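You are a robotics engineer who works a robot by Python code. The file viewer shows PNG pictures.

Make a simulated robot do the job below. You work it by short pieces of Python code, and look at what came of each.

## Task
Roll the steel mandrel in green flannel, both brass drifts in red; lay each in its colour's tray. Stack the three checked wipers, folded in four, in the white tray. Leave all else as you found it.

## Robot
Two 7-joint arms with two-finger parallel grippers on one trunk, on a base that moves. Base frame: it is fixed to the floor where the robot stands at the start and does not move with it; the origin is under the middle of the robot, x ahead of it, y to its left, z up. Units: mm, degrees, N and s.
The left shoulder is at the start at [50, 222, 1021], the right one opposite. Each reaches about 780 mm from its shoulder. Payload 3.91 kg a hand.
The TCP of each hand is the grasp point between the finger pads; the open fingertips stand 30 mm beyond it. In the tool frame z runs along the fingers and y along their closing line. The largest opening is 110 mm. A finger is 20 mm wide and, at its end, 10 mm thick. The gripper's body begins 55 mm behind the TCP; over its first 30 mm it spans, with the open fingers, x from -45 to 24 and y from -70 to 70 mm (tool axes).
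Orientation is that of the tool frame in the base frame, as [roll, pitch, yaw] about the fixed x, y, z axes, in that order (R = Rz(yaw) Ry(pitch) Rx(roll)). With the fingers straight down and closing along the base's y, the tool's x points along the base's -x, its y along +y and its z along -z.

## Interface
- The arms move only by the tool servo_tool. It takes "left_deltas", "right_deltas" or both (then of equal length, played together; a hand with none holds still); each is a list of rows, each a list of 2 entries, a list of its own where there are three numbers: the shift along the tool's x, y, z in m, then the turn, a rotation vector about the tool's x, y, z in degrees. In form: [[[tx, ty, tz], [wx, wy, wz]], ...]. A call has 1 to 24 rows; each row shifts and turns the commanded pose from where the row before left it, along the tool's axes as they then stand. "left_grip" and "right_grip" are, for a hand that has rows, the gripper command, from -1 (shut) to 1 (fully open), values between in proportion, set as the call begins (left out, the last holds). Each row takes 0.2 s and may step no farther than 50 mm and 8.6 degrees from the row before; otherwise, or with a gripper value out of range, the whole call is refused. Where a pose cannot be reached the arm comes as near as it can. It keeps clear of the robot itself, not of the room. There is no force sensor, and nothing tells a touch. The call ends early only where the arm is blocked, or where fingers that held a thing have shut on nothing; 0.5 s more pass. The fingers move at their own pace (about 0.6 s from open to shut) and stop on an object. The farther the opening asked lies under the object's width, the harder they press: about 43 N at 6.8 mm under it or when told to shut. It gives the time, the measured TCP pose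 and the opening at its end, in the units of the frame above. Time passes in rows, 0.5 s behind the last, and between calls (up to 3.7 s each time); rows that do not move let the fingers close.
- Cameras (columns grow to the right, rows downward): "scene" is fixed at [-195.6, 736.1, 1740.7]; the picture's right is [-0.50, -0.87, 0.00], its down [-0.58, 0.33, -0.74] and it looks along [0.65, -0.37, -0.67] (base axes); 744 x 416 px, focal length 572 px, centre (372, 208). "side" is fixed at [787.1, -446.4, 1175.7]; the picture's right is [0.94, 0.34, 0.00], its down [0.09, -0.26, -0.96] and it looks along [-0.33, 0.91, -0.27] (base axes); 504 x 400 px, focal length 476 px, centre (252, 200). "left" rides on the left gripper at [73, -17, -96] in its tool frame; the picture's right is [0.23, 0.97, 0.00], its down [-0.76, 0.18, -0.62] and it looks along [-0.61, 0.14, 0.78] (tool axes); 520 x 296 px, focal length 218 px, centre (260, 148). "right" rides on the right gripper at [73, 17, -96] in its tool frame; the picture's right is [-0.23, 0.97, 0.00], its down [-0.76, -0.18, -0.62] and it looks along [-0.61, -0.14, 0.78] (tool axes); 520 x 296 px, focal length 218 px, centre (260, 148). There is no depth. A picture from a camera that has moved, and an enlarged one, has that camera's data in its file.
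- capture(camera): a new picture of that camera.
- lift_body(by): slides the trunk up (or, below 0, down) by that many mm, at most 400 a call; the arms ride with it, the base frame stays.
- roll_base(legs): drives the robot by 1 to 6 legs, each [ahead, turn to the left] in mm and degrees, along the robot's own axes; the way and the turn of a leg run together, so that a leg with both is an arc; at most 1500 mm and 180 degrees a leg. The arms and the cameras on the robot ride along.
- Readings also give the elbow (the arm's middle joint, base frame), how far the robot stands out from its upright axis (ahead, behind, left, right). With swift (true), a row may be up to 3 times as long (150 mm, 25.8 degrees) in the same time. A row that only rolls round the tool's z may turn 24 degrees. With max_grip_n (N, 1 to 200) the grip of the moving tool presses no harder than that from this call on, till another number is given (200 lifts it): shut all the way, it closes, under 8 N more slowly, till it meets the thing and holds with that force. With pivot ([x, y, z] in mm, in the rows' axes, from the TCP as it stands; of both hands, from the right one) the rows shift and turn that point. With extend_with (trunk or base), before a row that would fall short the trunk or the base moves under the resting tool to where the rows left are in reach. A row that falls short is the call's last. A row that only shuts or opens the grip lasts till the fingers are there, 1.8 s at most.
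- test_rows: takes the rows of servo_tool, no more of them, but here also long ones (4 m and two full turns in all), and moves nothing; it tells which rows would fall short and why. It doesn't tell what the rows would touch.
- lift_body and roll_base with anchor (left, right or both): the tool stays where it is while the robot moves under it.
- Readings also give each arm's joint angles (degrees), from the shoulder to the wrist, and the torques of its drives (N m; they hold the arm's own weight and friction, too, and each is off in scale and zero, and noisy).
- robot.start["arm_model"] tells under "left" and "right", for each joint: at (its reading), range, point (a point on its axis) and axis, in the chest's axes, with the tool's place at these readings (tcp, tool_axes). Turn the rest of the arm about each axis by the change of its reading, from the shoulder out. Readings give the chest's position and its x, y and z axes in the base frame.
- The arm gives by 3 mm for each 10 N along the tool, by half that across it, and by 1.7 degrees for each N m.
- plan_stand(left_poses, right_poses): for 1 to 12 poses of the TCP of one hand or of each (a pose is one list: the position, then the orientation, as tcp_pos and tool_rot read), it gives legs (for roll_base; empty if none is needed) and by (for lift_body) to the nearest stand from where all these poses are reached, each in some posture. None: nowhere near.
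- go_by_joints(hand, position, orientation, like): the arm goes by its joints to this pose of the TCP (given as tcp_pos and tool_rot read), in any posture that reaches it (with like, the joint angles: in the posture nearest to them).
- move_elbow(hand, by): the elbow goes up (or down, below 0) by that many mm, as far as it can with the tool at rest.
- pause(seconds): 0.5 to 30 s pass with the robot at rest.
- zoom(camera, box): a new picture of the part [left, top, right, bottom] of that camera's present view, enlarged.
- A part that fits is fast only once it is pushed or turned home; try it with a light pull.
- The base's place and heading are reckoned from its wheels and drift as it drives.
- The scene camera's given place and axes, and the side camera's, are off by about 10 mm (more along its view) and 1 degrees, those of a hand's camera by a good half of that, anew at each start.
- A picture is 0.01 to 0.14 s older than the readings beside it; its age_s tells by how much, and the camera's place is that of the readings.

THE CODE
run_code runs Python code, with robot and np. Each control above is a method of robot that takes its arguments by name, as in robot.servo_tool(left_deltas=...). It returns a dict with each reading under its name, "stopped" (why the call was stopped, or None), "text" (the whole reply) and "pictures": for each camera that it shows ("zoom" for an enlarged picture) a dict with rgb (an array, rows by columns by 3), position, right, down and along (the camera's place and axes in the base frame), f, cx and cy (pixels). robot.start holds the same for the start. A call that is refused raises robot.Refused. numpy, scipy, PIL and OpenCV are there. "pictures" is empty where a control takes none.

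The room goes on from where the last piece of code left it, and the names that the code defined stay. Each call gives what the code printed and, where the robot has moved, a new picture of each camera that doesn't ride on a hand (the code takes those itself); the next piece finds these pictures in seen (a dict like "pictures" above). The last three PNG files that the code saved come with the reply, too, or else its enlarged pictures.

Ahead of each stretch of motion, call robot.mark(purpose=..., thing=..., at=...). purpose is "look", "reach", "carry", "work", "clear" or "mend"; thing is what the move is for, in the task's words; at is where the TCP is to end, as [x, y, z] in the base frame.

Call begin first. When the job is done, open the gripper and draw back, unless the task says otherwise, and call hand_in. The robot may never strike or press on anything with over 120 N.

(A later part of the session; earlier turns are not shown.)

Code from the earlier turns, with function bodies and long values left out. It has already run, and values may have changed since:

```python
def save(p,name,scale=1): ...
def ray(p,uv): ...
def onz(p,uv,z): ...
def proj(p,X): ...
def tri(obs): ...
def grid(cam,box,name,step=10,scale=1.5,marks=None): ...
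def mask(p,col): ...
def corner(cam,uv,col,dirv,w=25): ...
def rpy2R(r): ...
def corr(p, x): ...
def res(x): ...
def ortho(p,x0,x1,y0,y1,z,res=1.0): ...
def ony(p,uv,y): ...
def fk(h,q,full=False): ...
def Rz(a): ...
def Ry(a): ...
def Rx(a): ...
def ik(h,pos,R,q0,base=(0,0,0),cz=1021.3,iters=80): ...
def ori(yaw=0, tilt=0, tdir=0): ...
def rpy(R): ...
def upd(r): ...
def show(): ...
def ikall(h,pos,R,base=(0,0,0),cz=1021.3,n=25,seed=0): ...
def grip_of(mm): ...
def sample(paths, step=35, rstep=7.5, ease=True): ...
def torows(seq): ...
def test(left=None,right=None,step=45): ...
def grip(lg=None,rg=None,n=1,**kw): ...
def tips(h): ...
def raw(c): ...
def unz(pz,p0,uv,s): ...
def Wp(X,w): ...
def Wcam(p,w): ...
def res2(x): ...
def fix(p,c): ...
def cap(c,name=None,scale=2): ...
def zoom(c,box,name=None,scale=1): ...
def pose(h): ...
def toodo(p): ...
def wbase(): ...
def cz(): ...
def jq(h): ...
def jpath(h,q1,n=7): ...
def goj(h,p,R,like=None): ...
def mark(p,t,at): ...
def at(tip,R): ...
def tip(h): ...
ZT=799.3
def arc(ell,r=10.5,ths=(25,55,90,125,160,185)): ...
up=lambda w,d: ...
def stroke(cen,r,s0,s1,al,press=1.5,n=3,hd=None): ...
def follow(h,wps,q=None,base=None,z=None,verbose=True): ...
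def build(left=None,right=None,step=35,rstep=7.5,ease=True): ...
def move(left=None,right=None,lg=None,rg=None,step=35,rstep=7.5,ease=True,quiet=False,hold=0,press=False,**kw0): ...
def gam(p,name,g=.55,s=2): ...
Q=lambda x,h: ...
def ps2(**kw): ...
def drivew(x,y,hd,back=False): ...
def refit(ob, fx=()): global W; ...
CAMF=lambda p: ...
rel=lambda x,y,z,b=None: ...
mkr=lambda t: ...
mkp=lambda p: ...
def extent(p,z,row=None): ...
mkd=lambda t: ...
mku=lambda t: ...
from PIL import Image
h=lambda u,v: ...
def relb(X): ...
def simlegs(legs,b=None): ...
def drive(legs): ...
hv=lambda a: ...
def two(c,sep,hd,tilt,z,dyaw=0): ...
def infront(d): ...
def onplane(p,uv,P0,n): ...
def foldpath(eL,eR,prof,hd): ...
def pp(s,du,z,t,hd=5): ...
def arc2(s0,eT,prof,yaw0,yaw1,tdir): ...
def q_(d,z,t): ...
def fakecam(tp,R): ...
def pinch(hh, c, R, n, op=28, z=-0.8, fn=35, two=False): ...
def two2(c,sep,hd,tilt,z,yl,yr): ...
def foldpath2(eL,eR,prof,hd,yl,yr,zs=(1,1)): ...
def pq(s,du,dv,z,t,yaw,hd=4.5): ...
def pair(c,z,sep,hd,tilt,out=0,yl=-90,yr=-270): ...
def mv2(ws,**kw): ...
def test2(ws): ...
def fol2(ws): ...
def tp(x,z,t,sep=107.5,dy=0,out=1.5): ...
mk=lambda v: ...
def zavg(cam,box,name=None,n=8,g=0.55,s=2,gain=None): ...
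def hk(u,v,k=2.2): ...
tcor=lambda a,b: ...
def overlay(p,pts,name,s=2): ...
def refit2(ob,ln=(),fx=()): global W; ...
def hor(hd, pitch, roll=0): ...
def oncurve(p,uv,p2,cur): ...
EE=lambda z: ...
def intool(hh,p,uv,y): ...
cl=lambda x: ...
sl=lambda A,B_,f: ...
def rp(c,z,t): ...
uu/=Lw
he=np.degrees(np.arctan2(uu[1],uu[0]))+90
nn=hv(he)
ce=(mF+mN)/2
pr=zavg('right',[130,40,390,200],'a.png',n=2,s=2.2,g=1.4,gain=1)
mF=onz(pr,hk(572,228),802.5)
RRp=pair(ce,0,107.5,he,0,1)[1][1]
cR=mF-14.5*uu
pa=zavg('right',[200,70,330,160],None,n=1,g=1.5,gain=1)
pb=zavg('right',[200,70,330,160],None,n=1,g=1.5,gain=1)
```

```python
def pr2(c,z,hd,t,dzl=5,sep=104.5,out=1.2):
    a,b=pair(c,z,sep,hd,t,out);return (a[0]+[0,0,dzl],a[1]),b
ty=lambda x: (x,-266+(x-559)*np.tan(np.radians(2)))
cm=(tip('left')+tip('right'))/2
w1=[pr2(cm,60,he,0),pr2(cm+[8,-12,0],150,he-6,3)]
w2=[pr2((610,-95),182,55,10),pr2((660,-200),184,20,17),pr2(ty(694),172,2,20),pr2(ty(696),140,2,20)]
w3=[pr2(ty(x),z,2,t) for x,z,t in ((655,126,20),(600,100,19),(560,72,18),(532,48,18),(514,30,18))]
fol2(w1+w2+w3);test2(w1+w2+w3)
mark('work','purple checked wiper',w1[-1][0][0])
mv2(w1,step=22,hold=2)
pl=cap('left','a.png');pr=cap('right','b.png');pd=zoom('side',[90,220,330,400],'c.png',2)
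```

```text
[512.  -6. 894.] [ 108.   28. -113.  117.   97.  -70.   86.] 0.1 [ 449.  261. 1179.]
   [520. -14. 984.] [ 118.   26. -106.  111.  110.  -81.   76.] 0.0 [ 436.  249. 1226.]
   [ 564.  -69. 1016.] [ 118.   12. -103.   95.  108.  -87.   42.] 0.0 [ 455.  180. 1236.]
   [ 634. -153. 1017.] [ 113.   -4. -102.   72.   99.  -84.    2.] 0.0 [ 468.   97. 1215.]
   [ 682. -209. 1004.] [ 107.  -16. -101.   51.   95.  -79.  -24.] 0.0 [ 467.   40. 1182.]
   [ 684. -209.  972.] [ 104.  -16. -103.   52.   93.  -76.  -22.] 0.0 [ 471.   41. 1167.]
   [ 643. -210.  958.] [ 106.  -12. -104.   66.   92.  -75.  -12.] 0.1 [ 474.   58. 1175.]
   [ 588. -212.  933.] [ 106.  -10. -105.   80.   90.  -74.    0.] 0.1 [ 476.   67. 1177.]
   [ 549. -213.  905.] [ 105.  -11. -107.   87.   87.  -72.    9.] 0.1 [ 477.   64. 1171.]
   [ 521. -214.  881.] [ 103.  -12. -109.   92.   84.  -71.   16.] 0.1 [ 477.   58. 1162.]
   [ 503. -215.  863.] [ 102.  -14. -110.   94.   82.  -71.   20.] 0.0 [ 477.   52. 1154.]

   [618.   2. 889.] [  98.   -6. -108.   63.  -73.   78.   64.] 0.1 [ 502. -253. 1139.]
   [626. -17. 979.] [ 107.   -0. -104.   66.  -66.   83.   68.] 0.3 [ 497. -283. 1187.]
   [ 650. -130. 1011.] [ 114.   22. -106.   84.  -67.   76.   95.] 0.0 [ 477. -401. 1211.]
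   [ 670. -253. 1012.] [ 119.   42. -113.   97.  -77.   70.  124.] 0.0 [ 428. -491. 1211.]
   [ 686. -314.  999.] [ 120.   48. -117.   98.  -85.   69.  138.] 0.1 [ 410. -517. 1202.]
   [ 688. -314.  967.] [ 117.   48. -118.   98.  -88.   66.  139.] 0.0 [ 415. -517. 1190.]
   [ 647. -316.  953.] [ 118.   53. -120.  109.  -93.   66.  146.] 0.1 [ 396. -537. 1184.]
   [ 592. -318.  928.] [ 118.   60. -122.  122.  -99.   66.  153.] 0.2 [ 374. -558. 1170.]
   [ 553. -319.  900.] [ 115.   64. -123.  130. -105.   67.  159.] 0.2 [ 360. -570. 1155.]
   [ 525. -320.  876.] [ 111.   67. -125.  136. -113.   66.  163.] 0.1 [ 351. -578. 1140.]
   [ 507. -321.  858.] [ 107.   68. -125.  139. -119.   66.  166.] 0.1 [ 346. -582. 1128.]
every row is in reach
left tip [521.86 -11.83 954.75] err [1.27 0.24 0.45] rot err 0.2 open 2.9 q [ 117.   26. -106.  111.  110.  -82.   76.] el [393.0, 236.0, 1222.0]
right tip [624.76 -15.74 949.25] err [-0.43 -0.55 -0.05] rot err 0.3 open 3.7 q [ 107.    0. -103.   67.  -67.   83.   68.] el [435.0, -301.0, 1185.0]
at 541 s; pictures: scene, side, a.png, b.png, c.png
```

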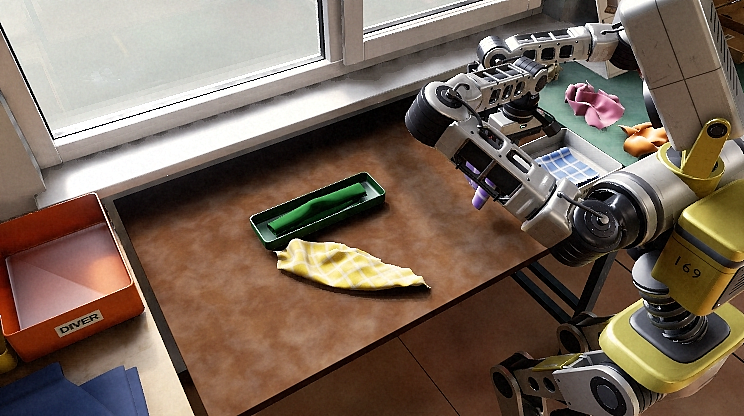

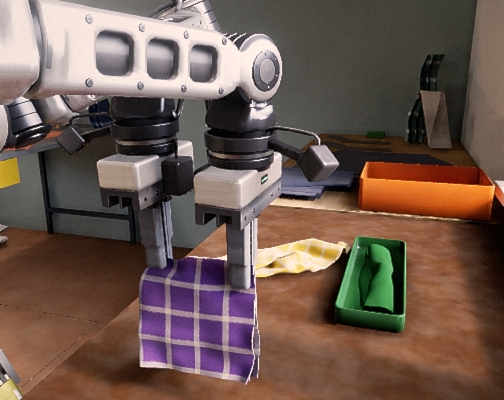

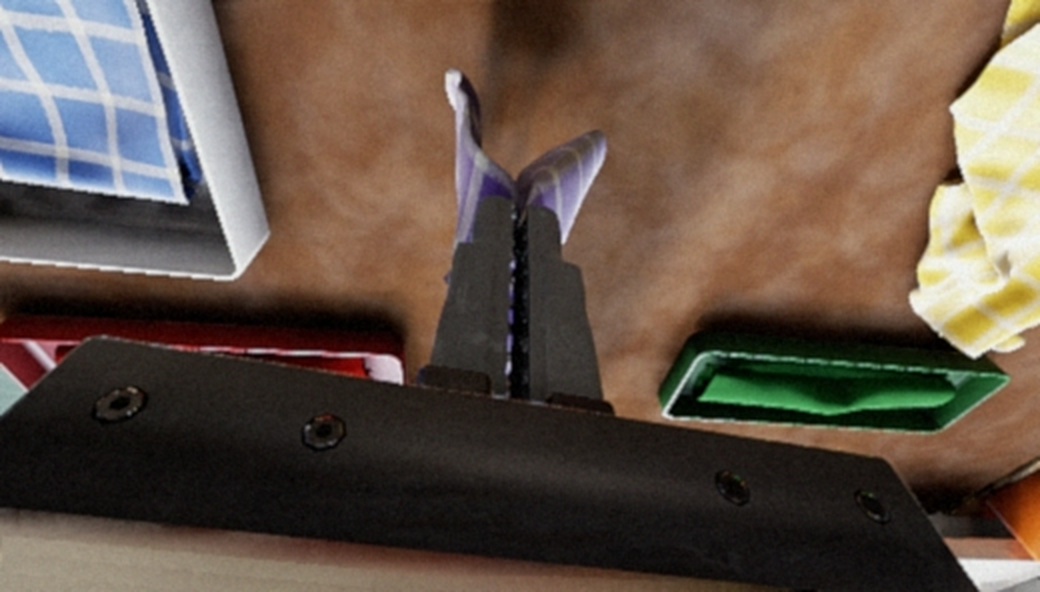

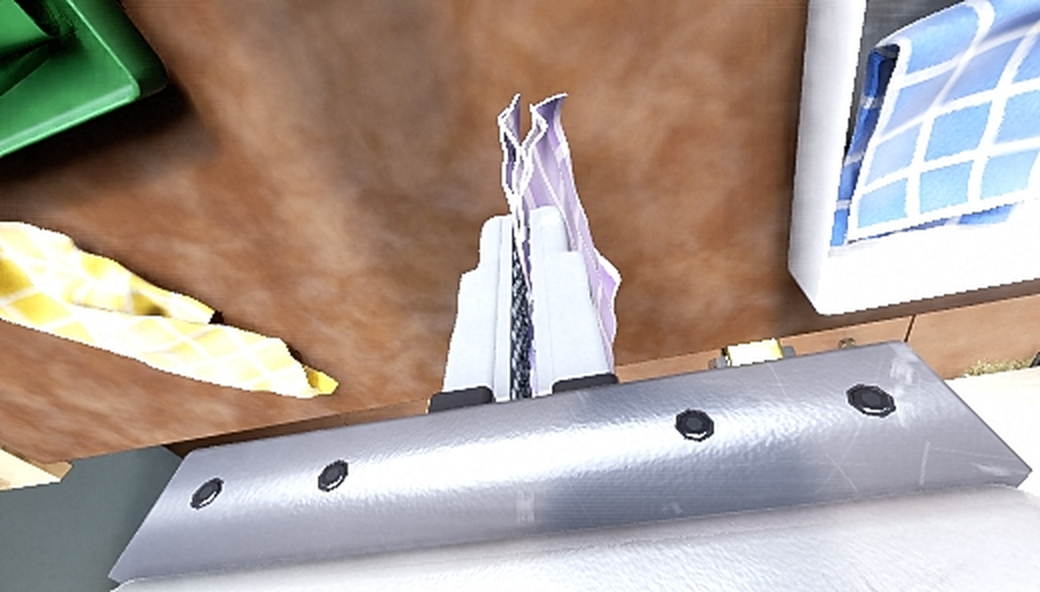

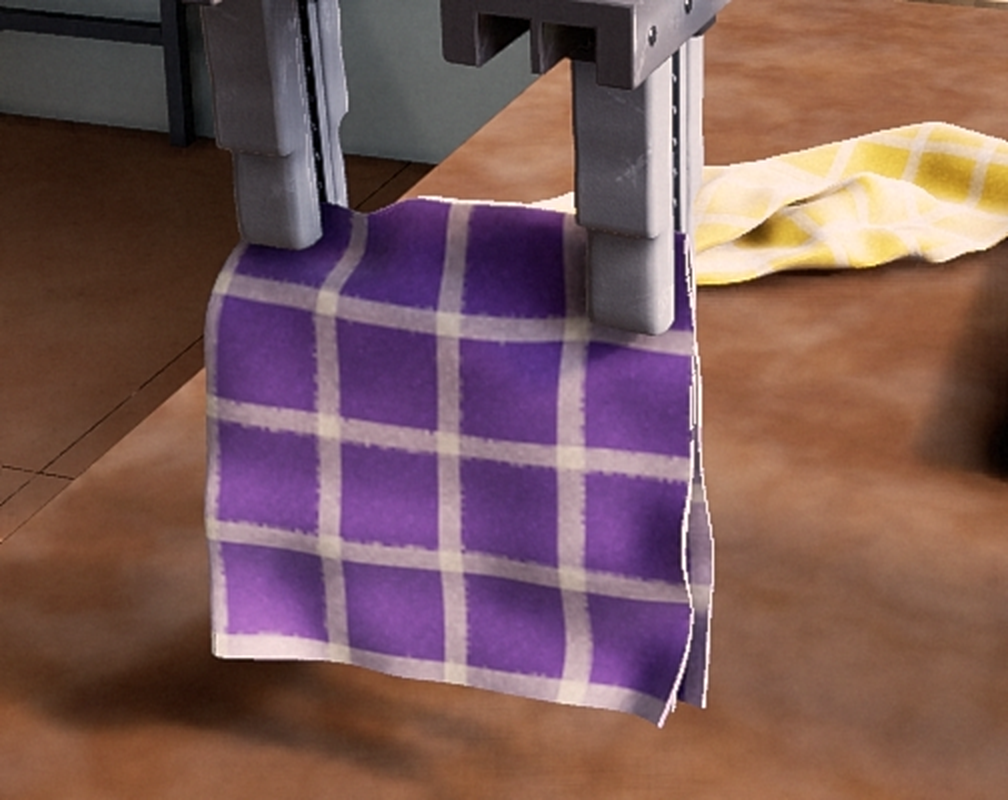

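```python
X,r_=tri([(pl,h(453,72)),(pd,h(215,657))]);print('front half corner',X,r_,X-tip('left'))
print('rear',tri([(pl,h(600,133)),(cap('scene'),(478,209))]))
print(tri([(pr,h(566,95)),(pd,h(661,725))]),tri([(pr,h(518,94)),(pd,h(704,708))]))
print('rim far-left L',onz(pl,h(232,277),847),tcor(1,1),'near-left R',onz(pr,h(822,312),847),tcor(-1,1))
print('blue far-left',tri([(pl,h(187,203)),(pr,h(897,38))]))
for a in ((715,25),(725,27)):
    w=pr2(ty(a[0]),150,2,a[1]);print(a,ik('left',*w[0],np.array([104,-16,-103,52,93,-76,-22.]),wbase(),cz())[:2])
```

```text
front half corner [508.69 -42.39 838.89] [0.8, 0.8] [ -13.17  -30.56 -115.86]
rear (array([525.59,  39.21, 839.49]), [1.1, 1.1])
(array([636.98, -36.39, 844.39]), [0.5, 0.5]) (array([640.47, -12.4 , 833.63]), [0.6, 0.6])
rim far-left L [ 653.99 -168.75  847.  ] [ 652.37 -165.69  847.  ] near-left R [ 461.23 -176.    847.  ] [ 459.49 -172.43  847.  ]
blue far-left (array([ 617.81, -196.11,  823.87]), [0.7, 0.7])
(715, 25) (array([ 105.09,  -15.94, -104.23,   51.63,   90.07,  -73.82,  -21.74]), 0.0)
(725, 27) (array([ 104.78,  -16.37, -104.95,   50.54,   88.58,  -72.47,  -21.84]), 0.0)
at 543 s; pictures: none, as the robot has not moved
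```

```python
ty=lambda x: (x,-268+(x-559)*np.tan(np.radians(2)))
w2=[pr2((612,-100),180,56,11),pr2((668,-205),182,20,19),pr2(ty(704),174,2,24),pr2(ty(710),154,2,24)]
mark('carry','purple checked wiper',w2[-1][0][0])
mv2(w2,step=26,hold=1)
pl=cap('left');pr=cap('right');Image.fromarray(np.hstack([pl['rgb'],pr['rgb']])).resize((1560,444)).save('a.png');psz=zoom('scene',[470,80,640,215],'b.png',1.6)
```

```text
left tip [ 708.66 -210.38  957.2 ] err [ 0.49  0.1  -1.1 ] rot err 0.1 open 2.9 q [ 105.  -16. -103.   51.   90.  -75.  -22.] el [418.0, 23.0, 1169.0]
right tip [ 710.3  -315.25  953.08] err [-1.49 -0.11 -0.2 ] rot err 0.4 open 3.7 q [ 118.   48. -119.   99.  -90.   64.  140.] el [343.0, -530.0, 1194.0]
at 547 s; pictures: scene, side, a.png, b.png
```

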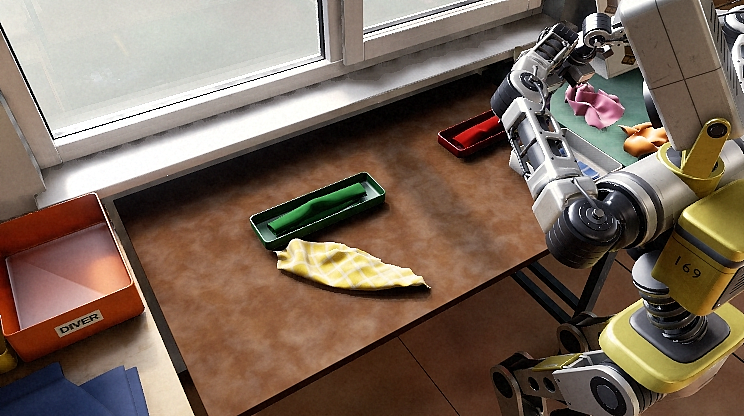

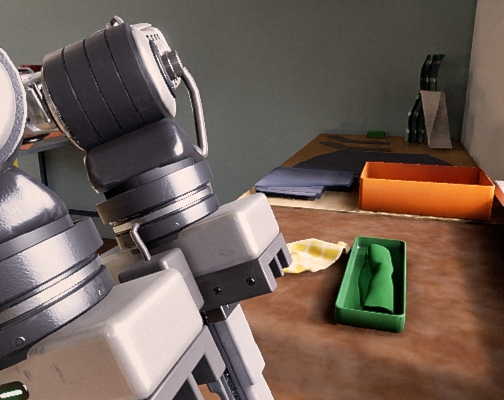

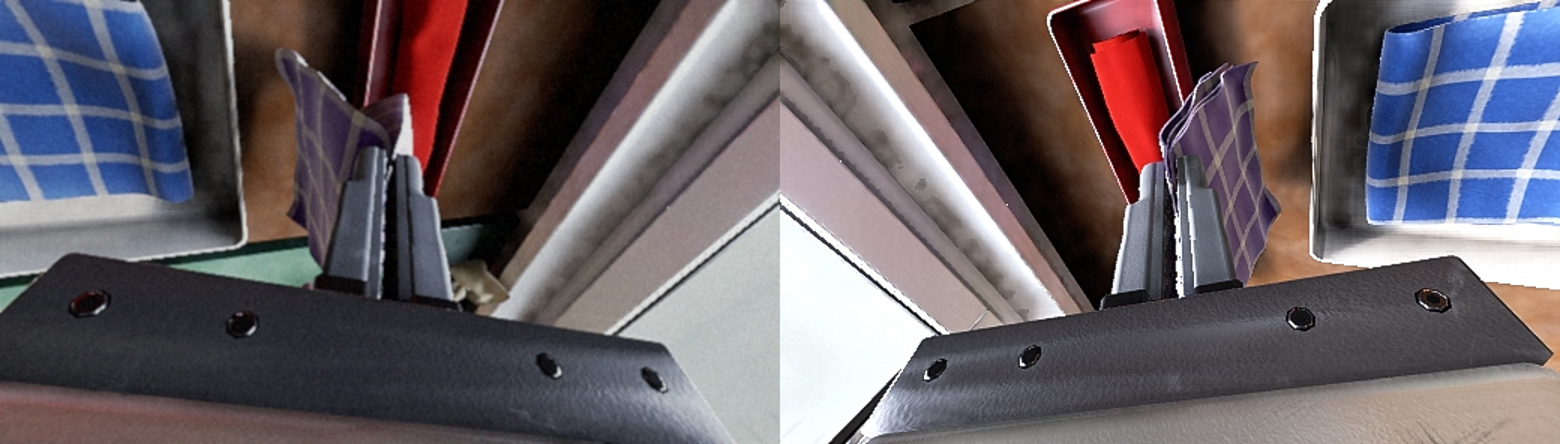

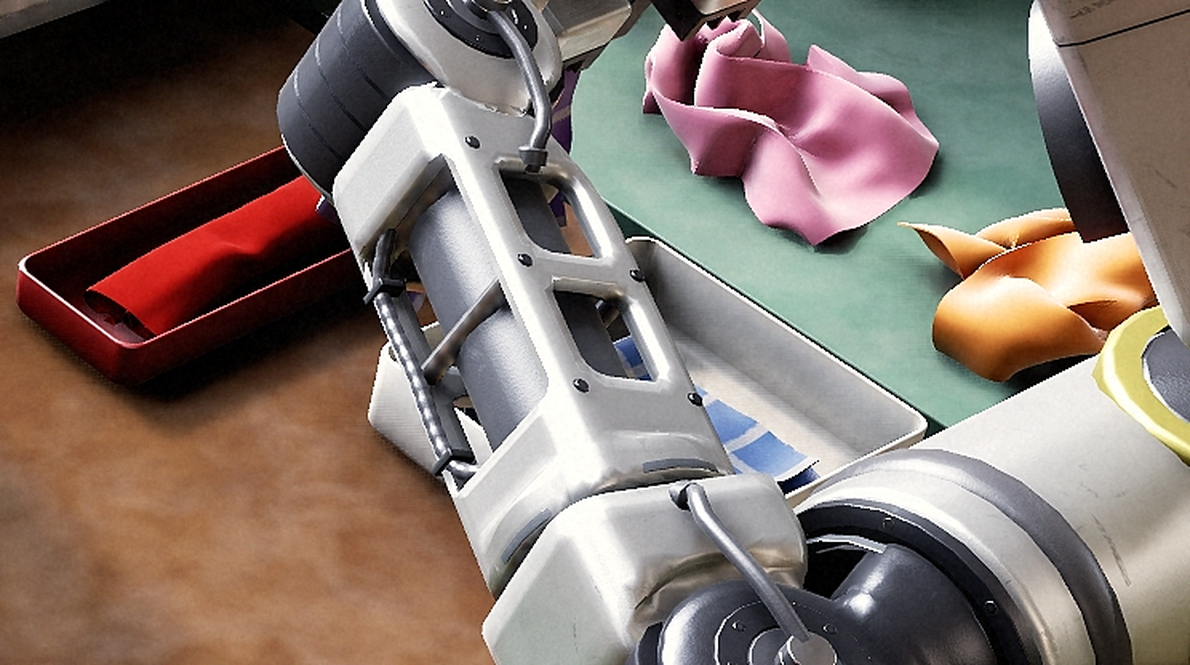

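```python
print('blue FR',tri([(pl,hk(190,200,1.5)),(pr,hk(605,31,1.5))]),'FL',onz(pr,hk(588,222,1.5),822))
w3=[pr2(ty(x),z,2,t) for x,z,t in ((682,138,23),(645,123,21),(600,102,19),(562,76,18),(533,50,18))]
mark('carry','purple checked wiper',w3[-1][0][0])
mv2(w3,step=18,hold=1)
pl=cap('left','a.png');pr=cap('right','b.png')
```

```text
blue FR (array([ 626.23, -332.35,  814.9 ]), [2.0, 2.0]) FL [ 614.1  -191.55  822.  ]
left tip [ 530.33 -216.33  854.27] err [-0.84  0.19 -0.03] rot err 0.3 open 2.9 q [ 103.  -13. -108.   91.   84.  -72.   15.] el [426.0, 41.0, 1161.0]
right tip [ 534.74 -320.65  849.46] err [-0.03  0.47  0.17] rot err 0.2 open 3.7 q [ 109.   68. -122.  136. -112.   68.  162.] el [276.0, -591.0, 1134.0]
at 550 s; pictures: scene, side, a.png, b.png
```

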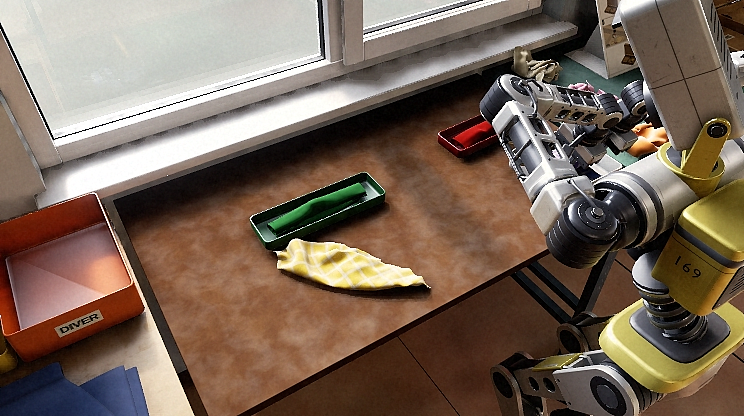

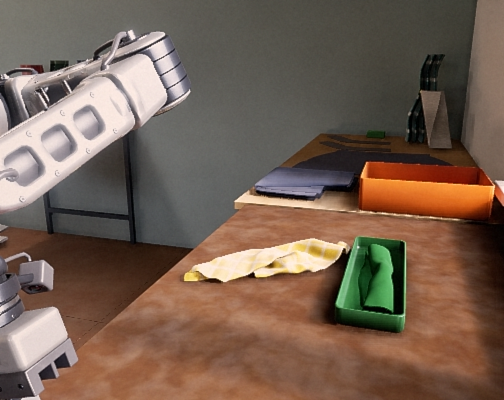

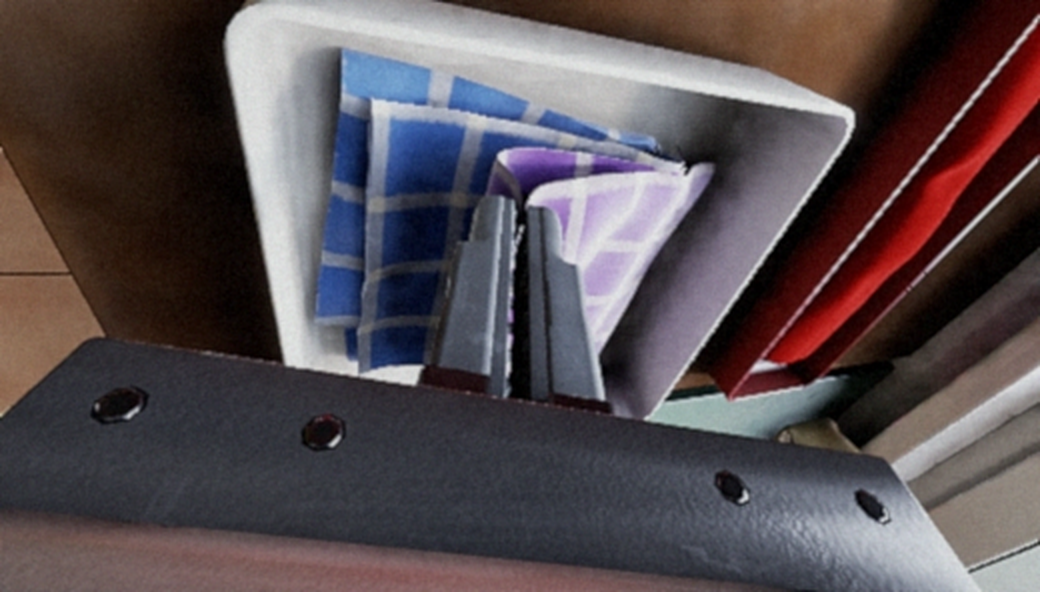

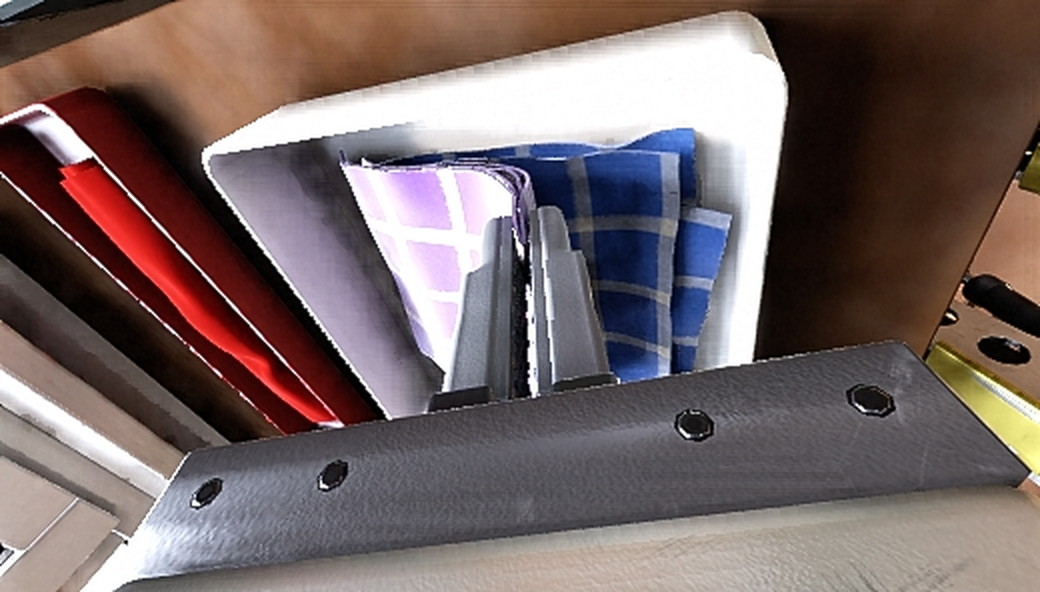

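```python
for a,b in (((358,372),(679,154)),((365,326),(668,224)),((372,271),(664,296)),((315,322),(731,211))): print(tri([(pl,h(*a)),(pr,h(*b))]))
print(onz(pl,h(372,101),820),onz(pl,h(342,48),806),'tail',onz(pl,h(712,164),828),onz(pr,h(343,165),822))
zavg('left',[220,50,380,170],'a.png',n=4,s=2.2,g=.8);zavg('right',[160,55,320,170],'b.png',n=2,s=2.2,g=1,gain=1);
```

```text
(array([ 488.3 , -331.81,  813.32]), [0.1, 0.1])
(array([ 491.01, -301.92,  810.14]), [0.2, 0.2])
(array([ 492.04, -266.5 ,  812.73]), [0.1, 0.1])
(array([ 469.02, -304.02,  804.63]), [0.1, 0.1])
[ 488.45 -194.57  820.  ] [ 480.03 -185.01  806.  ] tail [ 620.14 -194.65  828.  ] [ 620.87 -339.33  822.  ]
at 550 s; pictures: a.png, b.png
```

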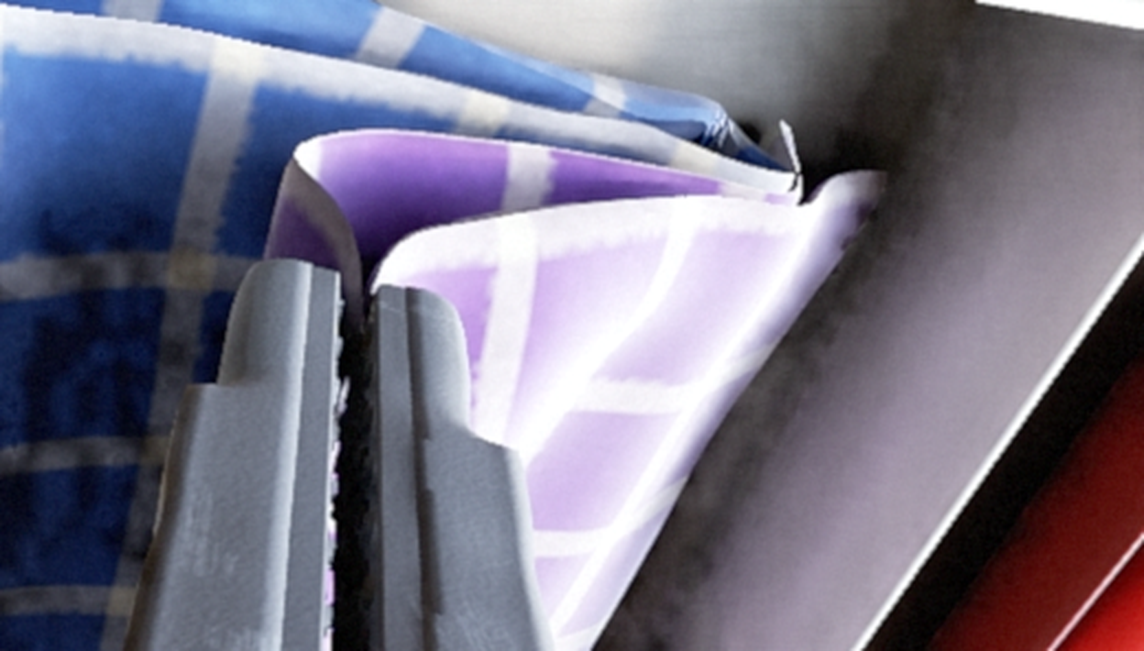

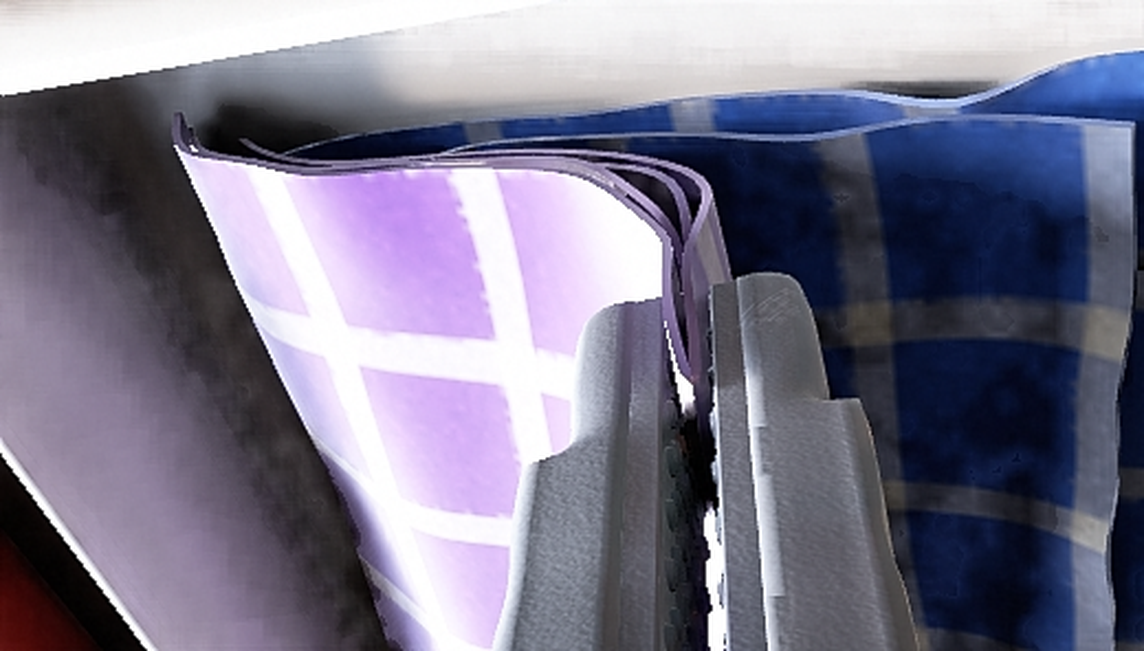

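```python
def fin(x,z,t,dxl=0,dzl=0,dy=2):
    a,b=pair((x,ty(x)[1]+dy),z,104.5,2,t,1.2);return (a[0]+[dxl,0,dzl],a[1]),b
w4=[fin(518,38,16,-2,3),fin(507,26,13,-5,1)]
mark('carry','purple checked wiper',w4[-1][0][0])
mv2(w4,step=12,hold=1)
pl=cap('left');pr=cap('right')
plz=zavg('left',[190,30,420,190],'a.png',n=4,s=2.2,g=.8);prz=zavg('right',[120,40,350,190],'b.png',n=2,s=2.2,g=1,gain=1);
```

```text
left tip [ 500.42 -215.85  827.14] err [ 0.4  -0.12  0.88] rot err 0.4 open 2.6 q [ 100.  -13. -109.   93.   86.  -70.   17.] el [429.0, 41.0, 1144.0]
right tip [ 509.21 -319.33  825.38] err [0.4  0.5  0.08] rot err 0.5 open 3.7 q [ 102.   69. -118.  136. -112.   69.  162.] el [275.0, -592.0, 1116.0]
at 551 s; pictures: scene, side, a.png, b.png
```

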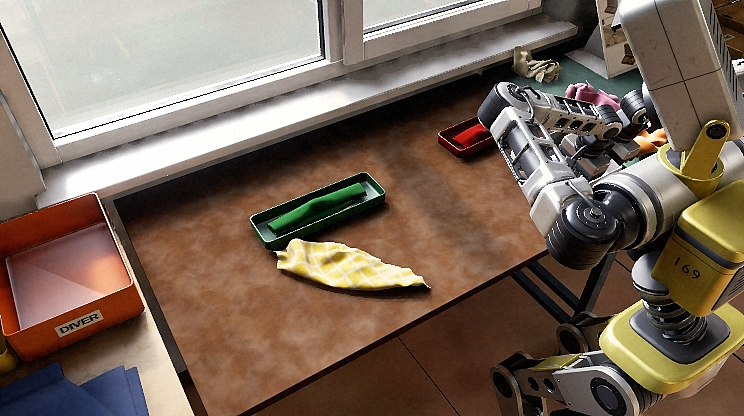

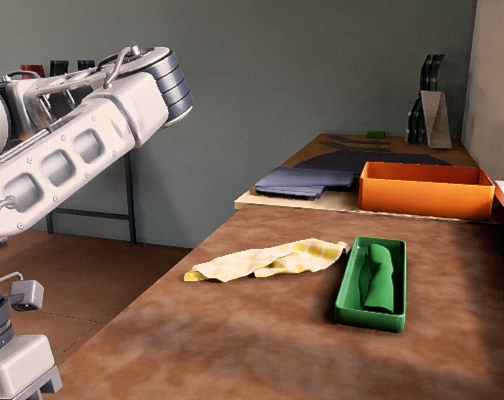

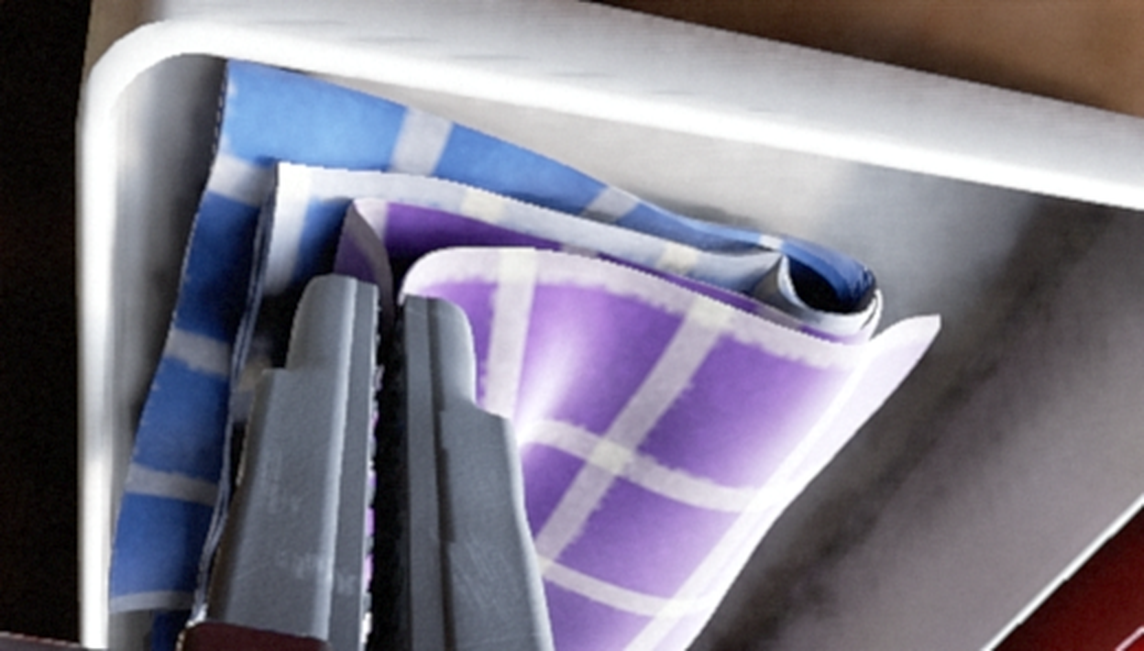

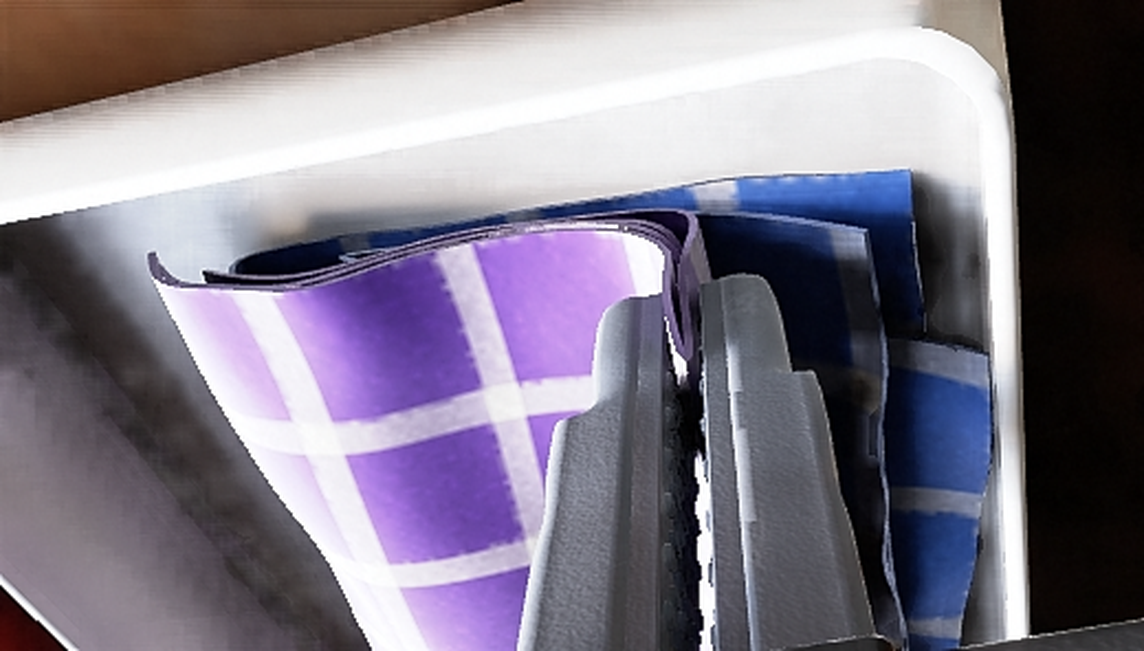

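```python
mark('clear','purple checked wiper',fin(492,75,4)[0][0])
grip(lg=14,rg=14)
mv2([fin(500,29,8,-5,1),fin(492,32,4,-3,1),fin(490,50,4,-2,1),fin(500,85,4,0,0)],step=12,hold=1)
pl=cap('left','a.png');pr=cap('right','b.png')
```

```text
open 13.9 13.9 None
left tip [ 497.91 -215.37  883.9 ] err [-0.47  0.52 -0.42] rot err 0.4 open 13.6 q [ 102.   -9. -101.   89.   98.  -77.    7.] el [431.0, 56.0, 1160.0]
right tip [ 501.54 -320.25  884.38] err [-0.34 -0.02  0.08] rot err 0.2 open 13.9 q [ 109.   67. -111.  132.  -90.   80.  154.] el [278.0, -589.0, 1139.0]
at 554 s; pictures: scene, side, a.png, b.png
```

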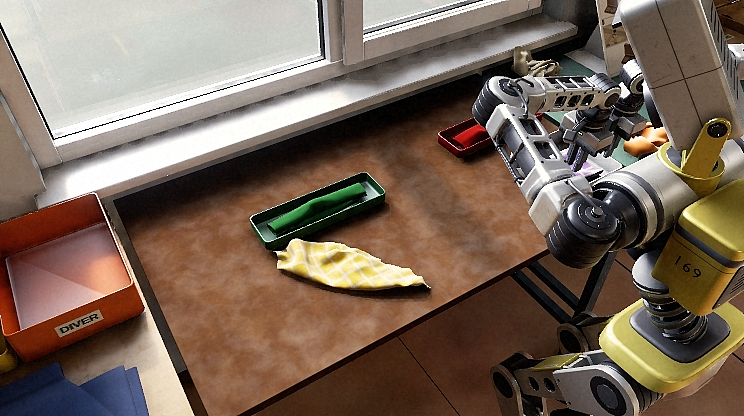

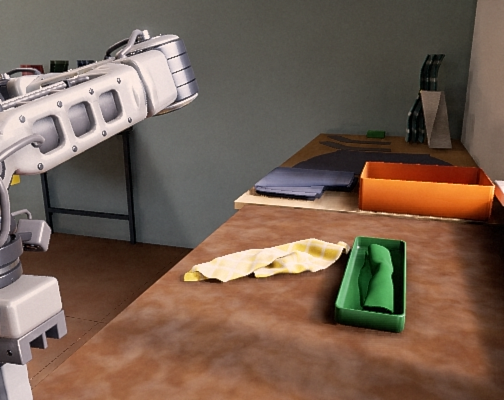

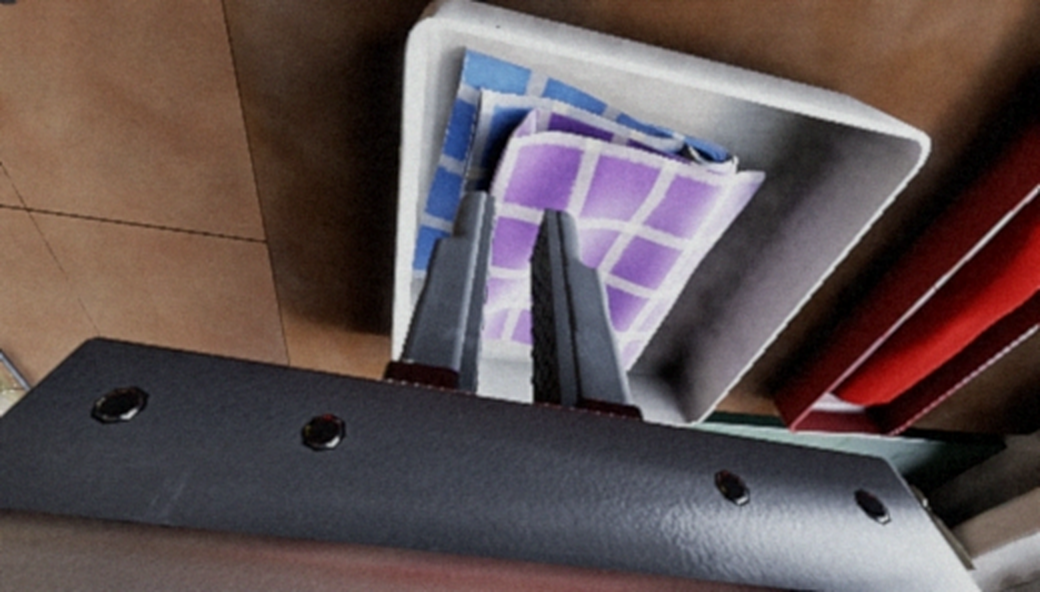

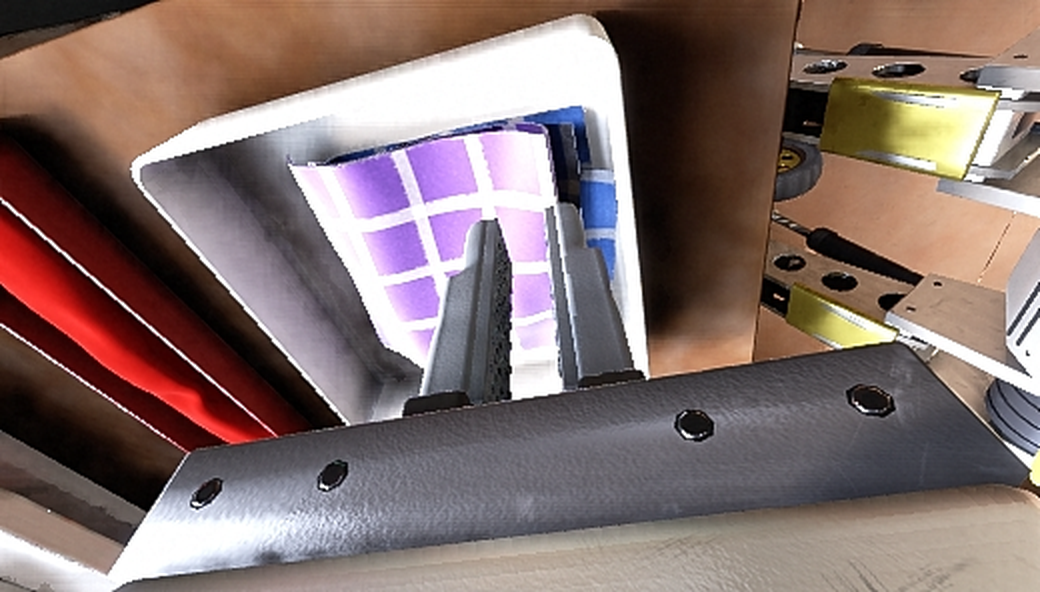

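```python
plz=zavg('left',[215,20,400,120],'a.png',n=5,s=2.2,g=.8);prz=zavg('right',[135,40,315,130],'b.png',n=2,s=2.2,g=1,gain=1)
for a,b in (((578,222),(484,268)),((630,234),(440,275)),((512,212),(548,264))): print(tri([(pl,h(*a)),(pr,h(*b))]))
ps=zoom('scene',[505,120,640,210],'c.png',1.6)
```

```text
(array([ 546.07, -251.75,  801.11]), [1.6, 1.6])
(array([ 574.8 , -251.25,  802.77]), [2.9, 2.9])
(array([ 508.33, -251.78,  805.11]), [2.5, 2.5])
at 554 s; pictures: a.png, b.png, c.png
```

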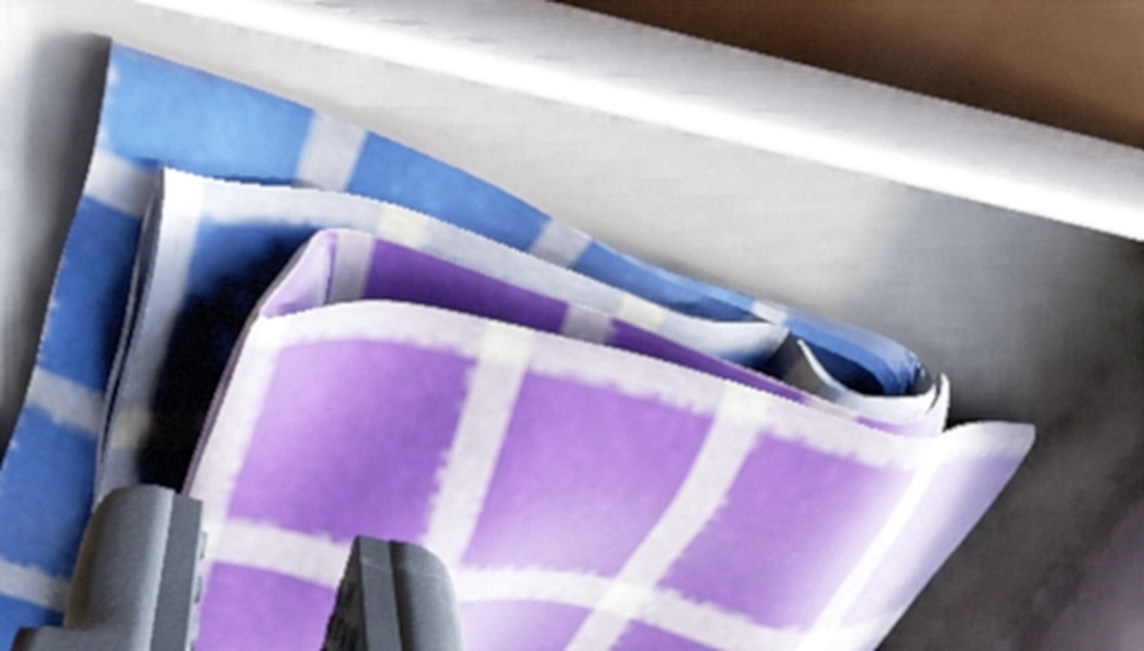

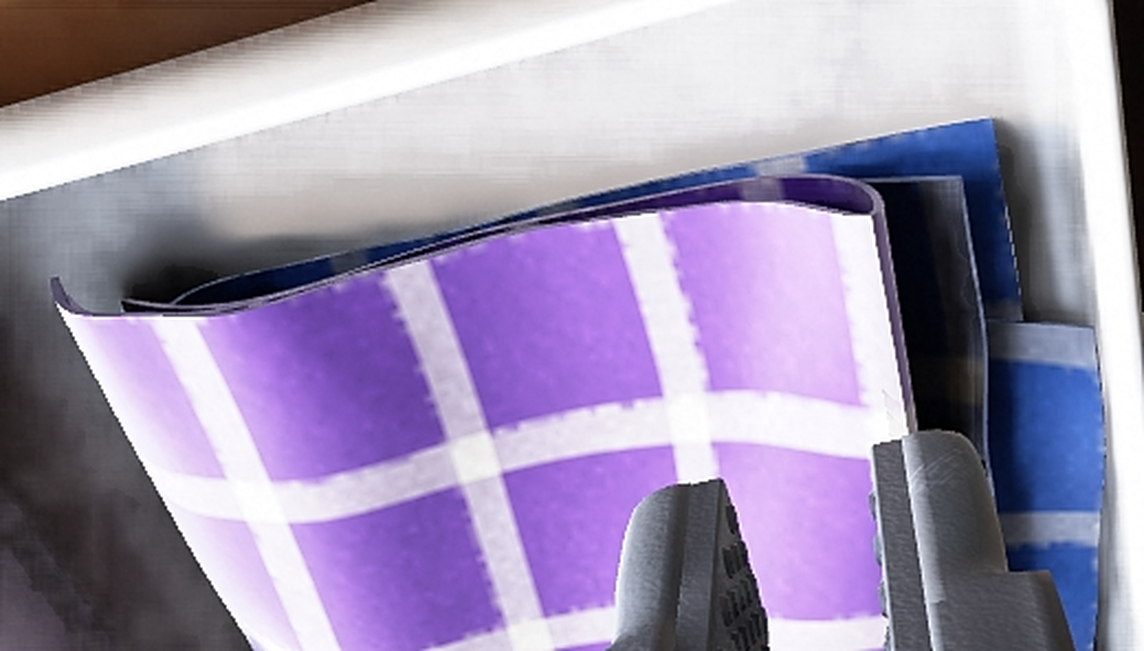

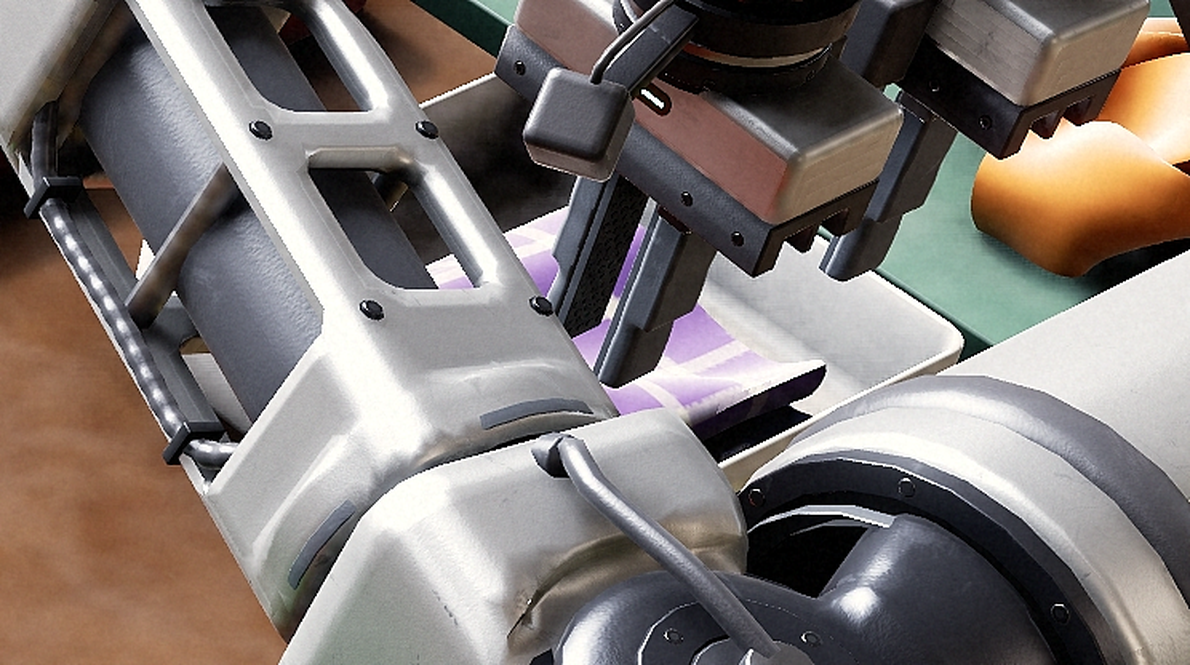

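```python
Xr,r_=tri([(prz,hk(872,213)),(ps,hk(824,364,1.6))]);print(Xr,r_)
print([onz(plz,hk(258,318),z).round(1) for z in (830,838,846)],'foot',[onz(plz,hk(325,232),z).round(1) for z in (815,822)],onz(prz,hk(850,180),816))
print('tails',onz(plz,hk(1033,428),824),onz(plz,hk(945,430),828),onz(prz,hk(53,280),815),onz(prz,hk(122,300),818))
```

```text
[ 494.2  -334.58  829.65] [0.1, 0.1]
[array([ 498.3, -205.4,  830. ]), array([ 497.2, -202.5,  838. ]), array([ 496. , -199.6,  846. ])] foot [array([ 506.4, -197.4,  815. ]), array([ 505.1, -195.4,  822. ])] [ 497.36 -334.63  816.  ]
tails [ 613.38 -196.31  824.  ] [ 597.76 -198.41  828.  ] [ 616.3  -340.71  815.  ] [ 605.5  -337.03  818.  ]
at 554 s; pictures: none, as the robot has not moved
```

```python
mark('work','purple checked wiper',fin(493,20,3)[0][0])
mv2([fin(510,52,4),fin(508,35,4,0,3),fin(501,25,3,0,2),fin(493,19,3,0,1)],lg=4,rg=4,step=13,press=True,max_grip_n=200)
mark('clear','purple checked wiper',fin(500,85,3)[0][0])
mv2([fin(494,34,3),fin(503,80,3)],step=25)
pl=cap('left');pr=cap('right')
plz=zavg('left',[215,20,400,120],'a.png',n=5,s=2.2,g=.8);prz=zavg('right',[135,40,315,130],'b.png',n=2,s=2.2,g=1,gain=1)
psz=zoom('scene',[260,225,440,305],'c.png',1.6)
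```

```text
left tip [ 490.61 -216.46  819.65] err [-0.56 -0.48  0.35] rot err 0.2 open 3.5 q [  96.  -11. -107.   88.   93.  -72.    8.] el [433.0, 47.1, 1125.0]
right tip [ 494.37 -320.65  818.54] err [-0.36  0.09  0.25] rot err 0.5 open 3.5 q [ 102.   65. -118.  131. -100.   72.  157.] el [291.0, -584.0, 1121.0]
left tip [ 500.95 -215.91  879.34] err [-0.17 -0.27  0.05] rot err 0.2 open 3.5 q [ 101.  -10. -100.   87.   98.  -78.    5.] el [432.0, 55.0, 1152.0]
right tip [ 504.21 -320.16  879.84] err [-0.57  0.17  0.55] rot err 0.3 open 3.5 q [ 108.   66. -111.  131.  -89.   80.  154.] el [284.0, -586.0, 1138.0]
at 557 s; pictures: scene, side, a.png, b.png, c.png
```

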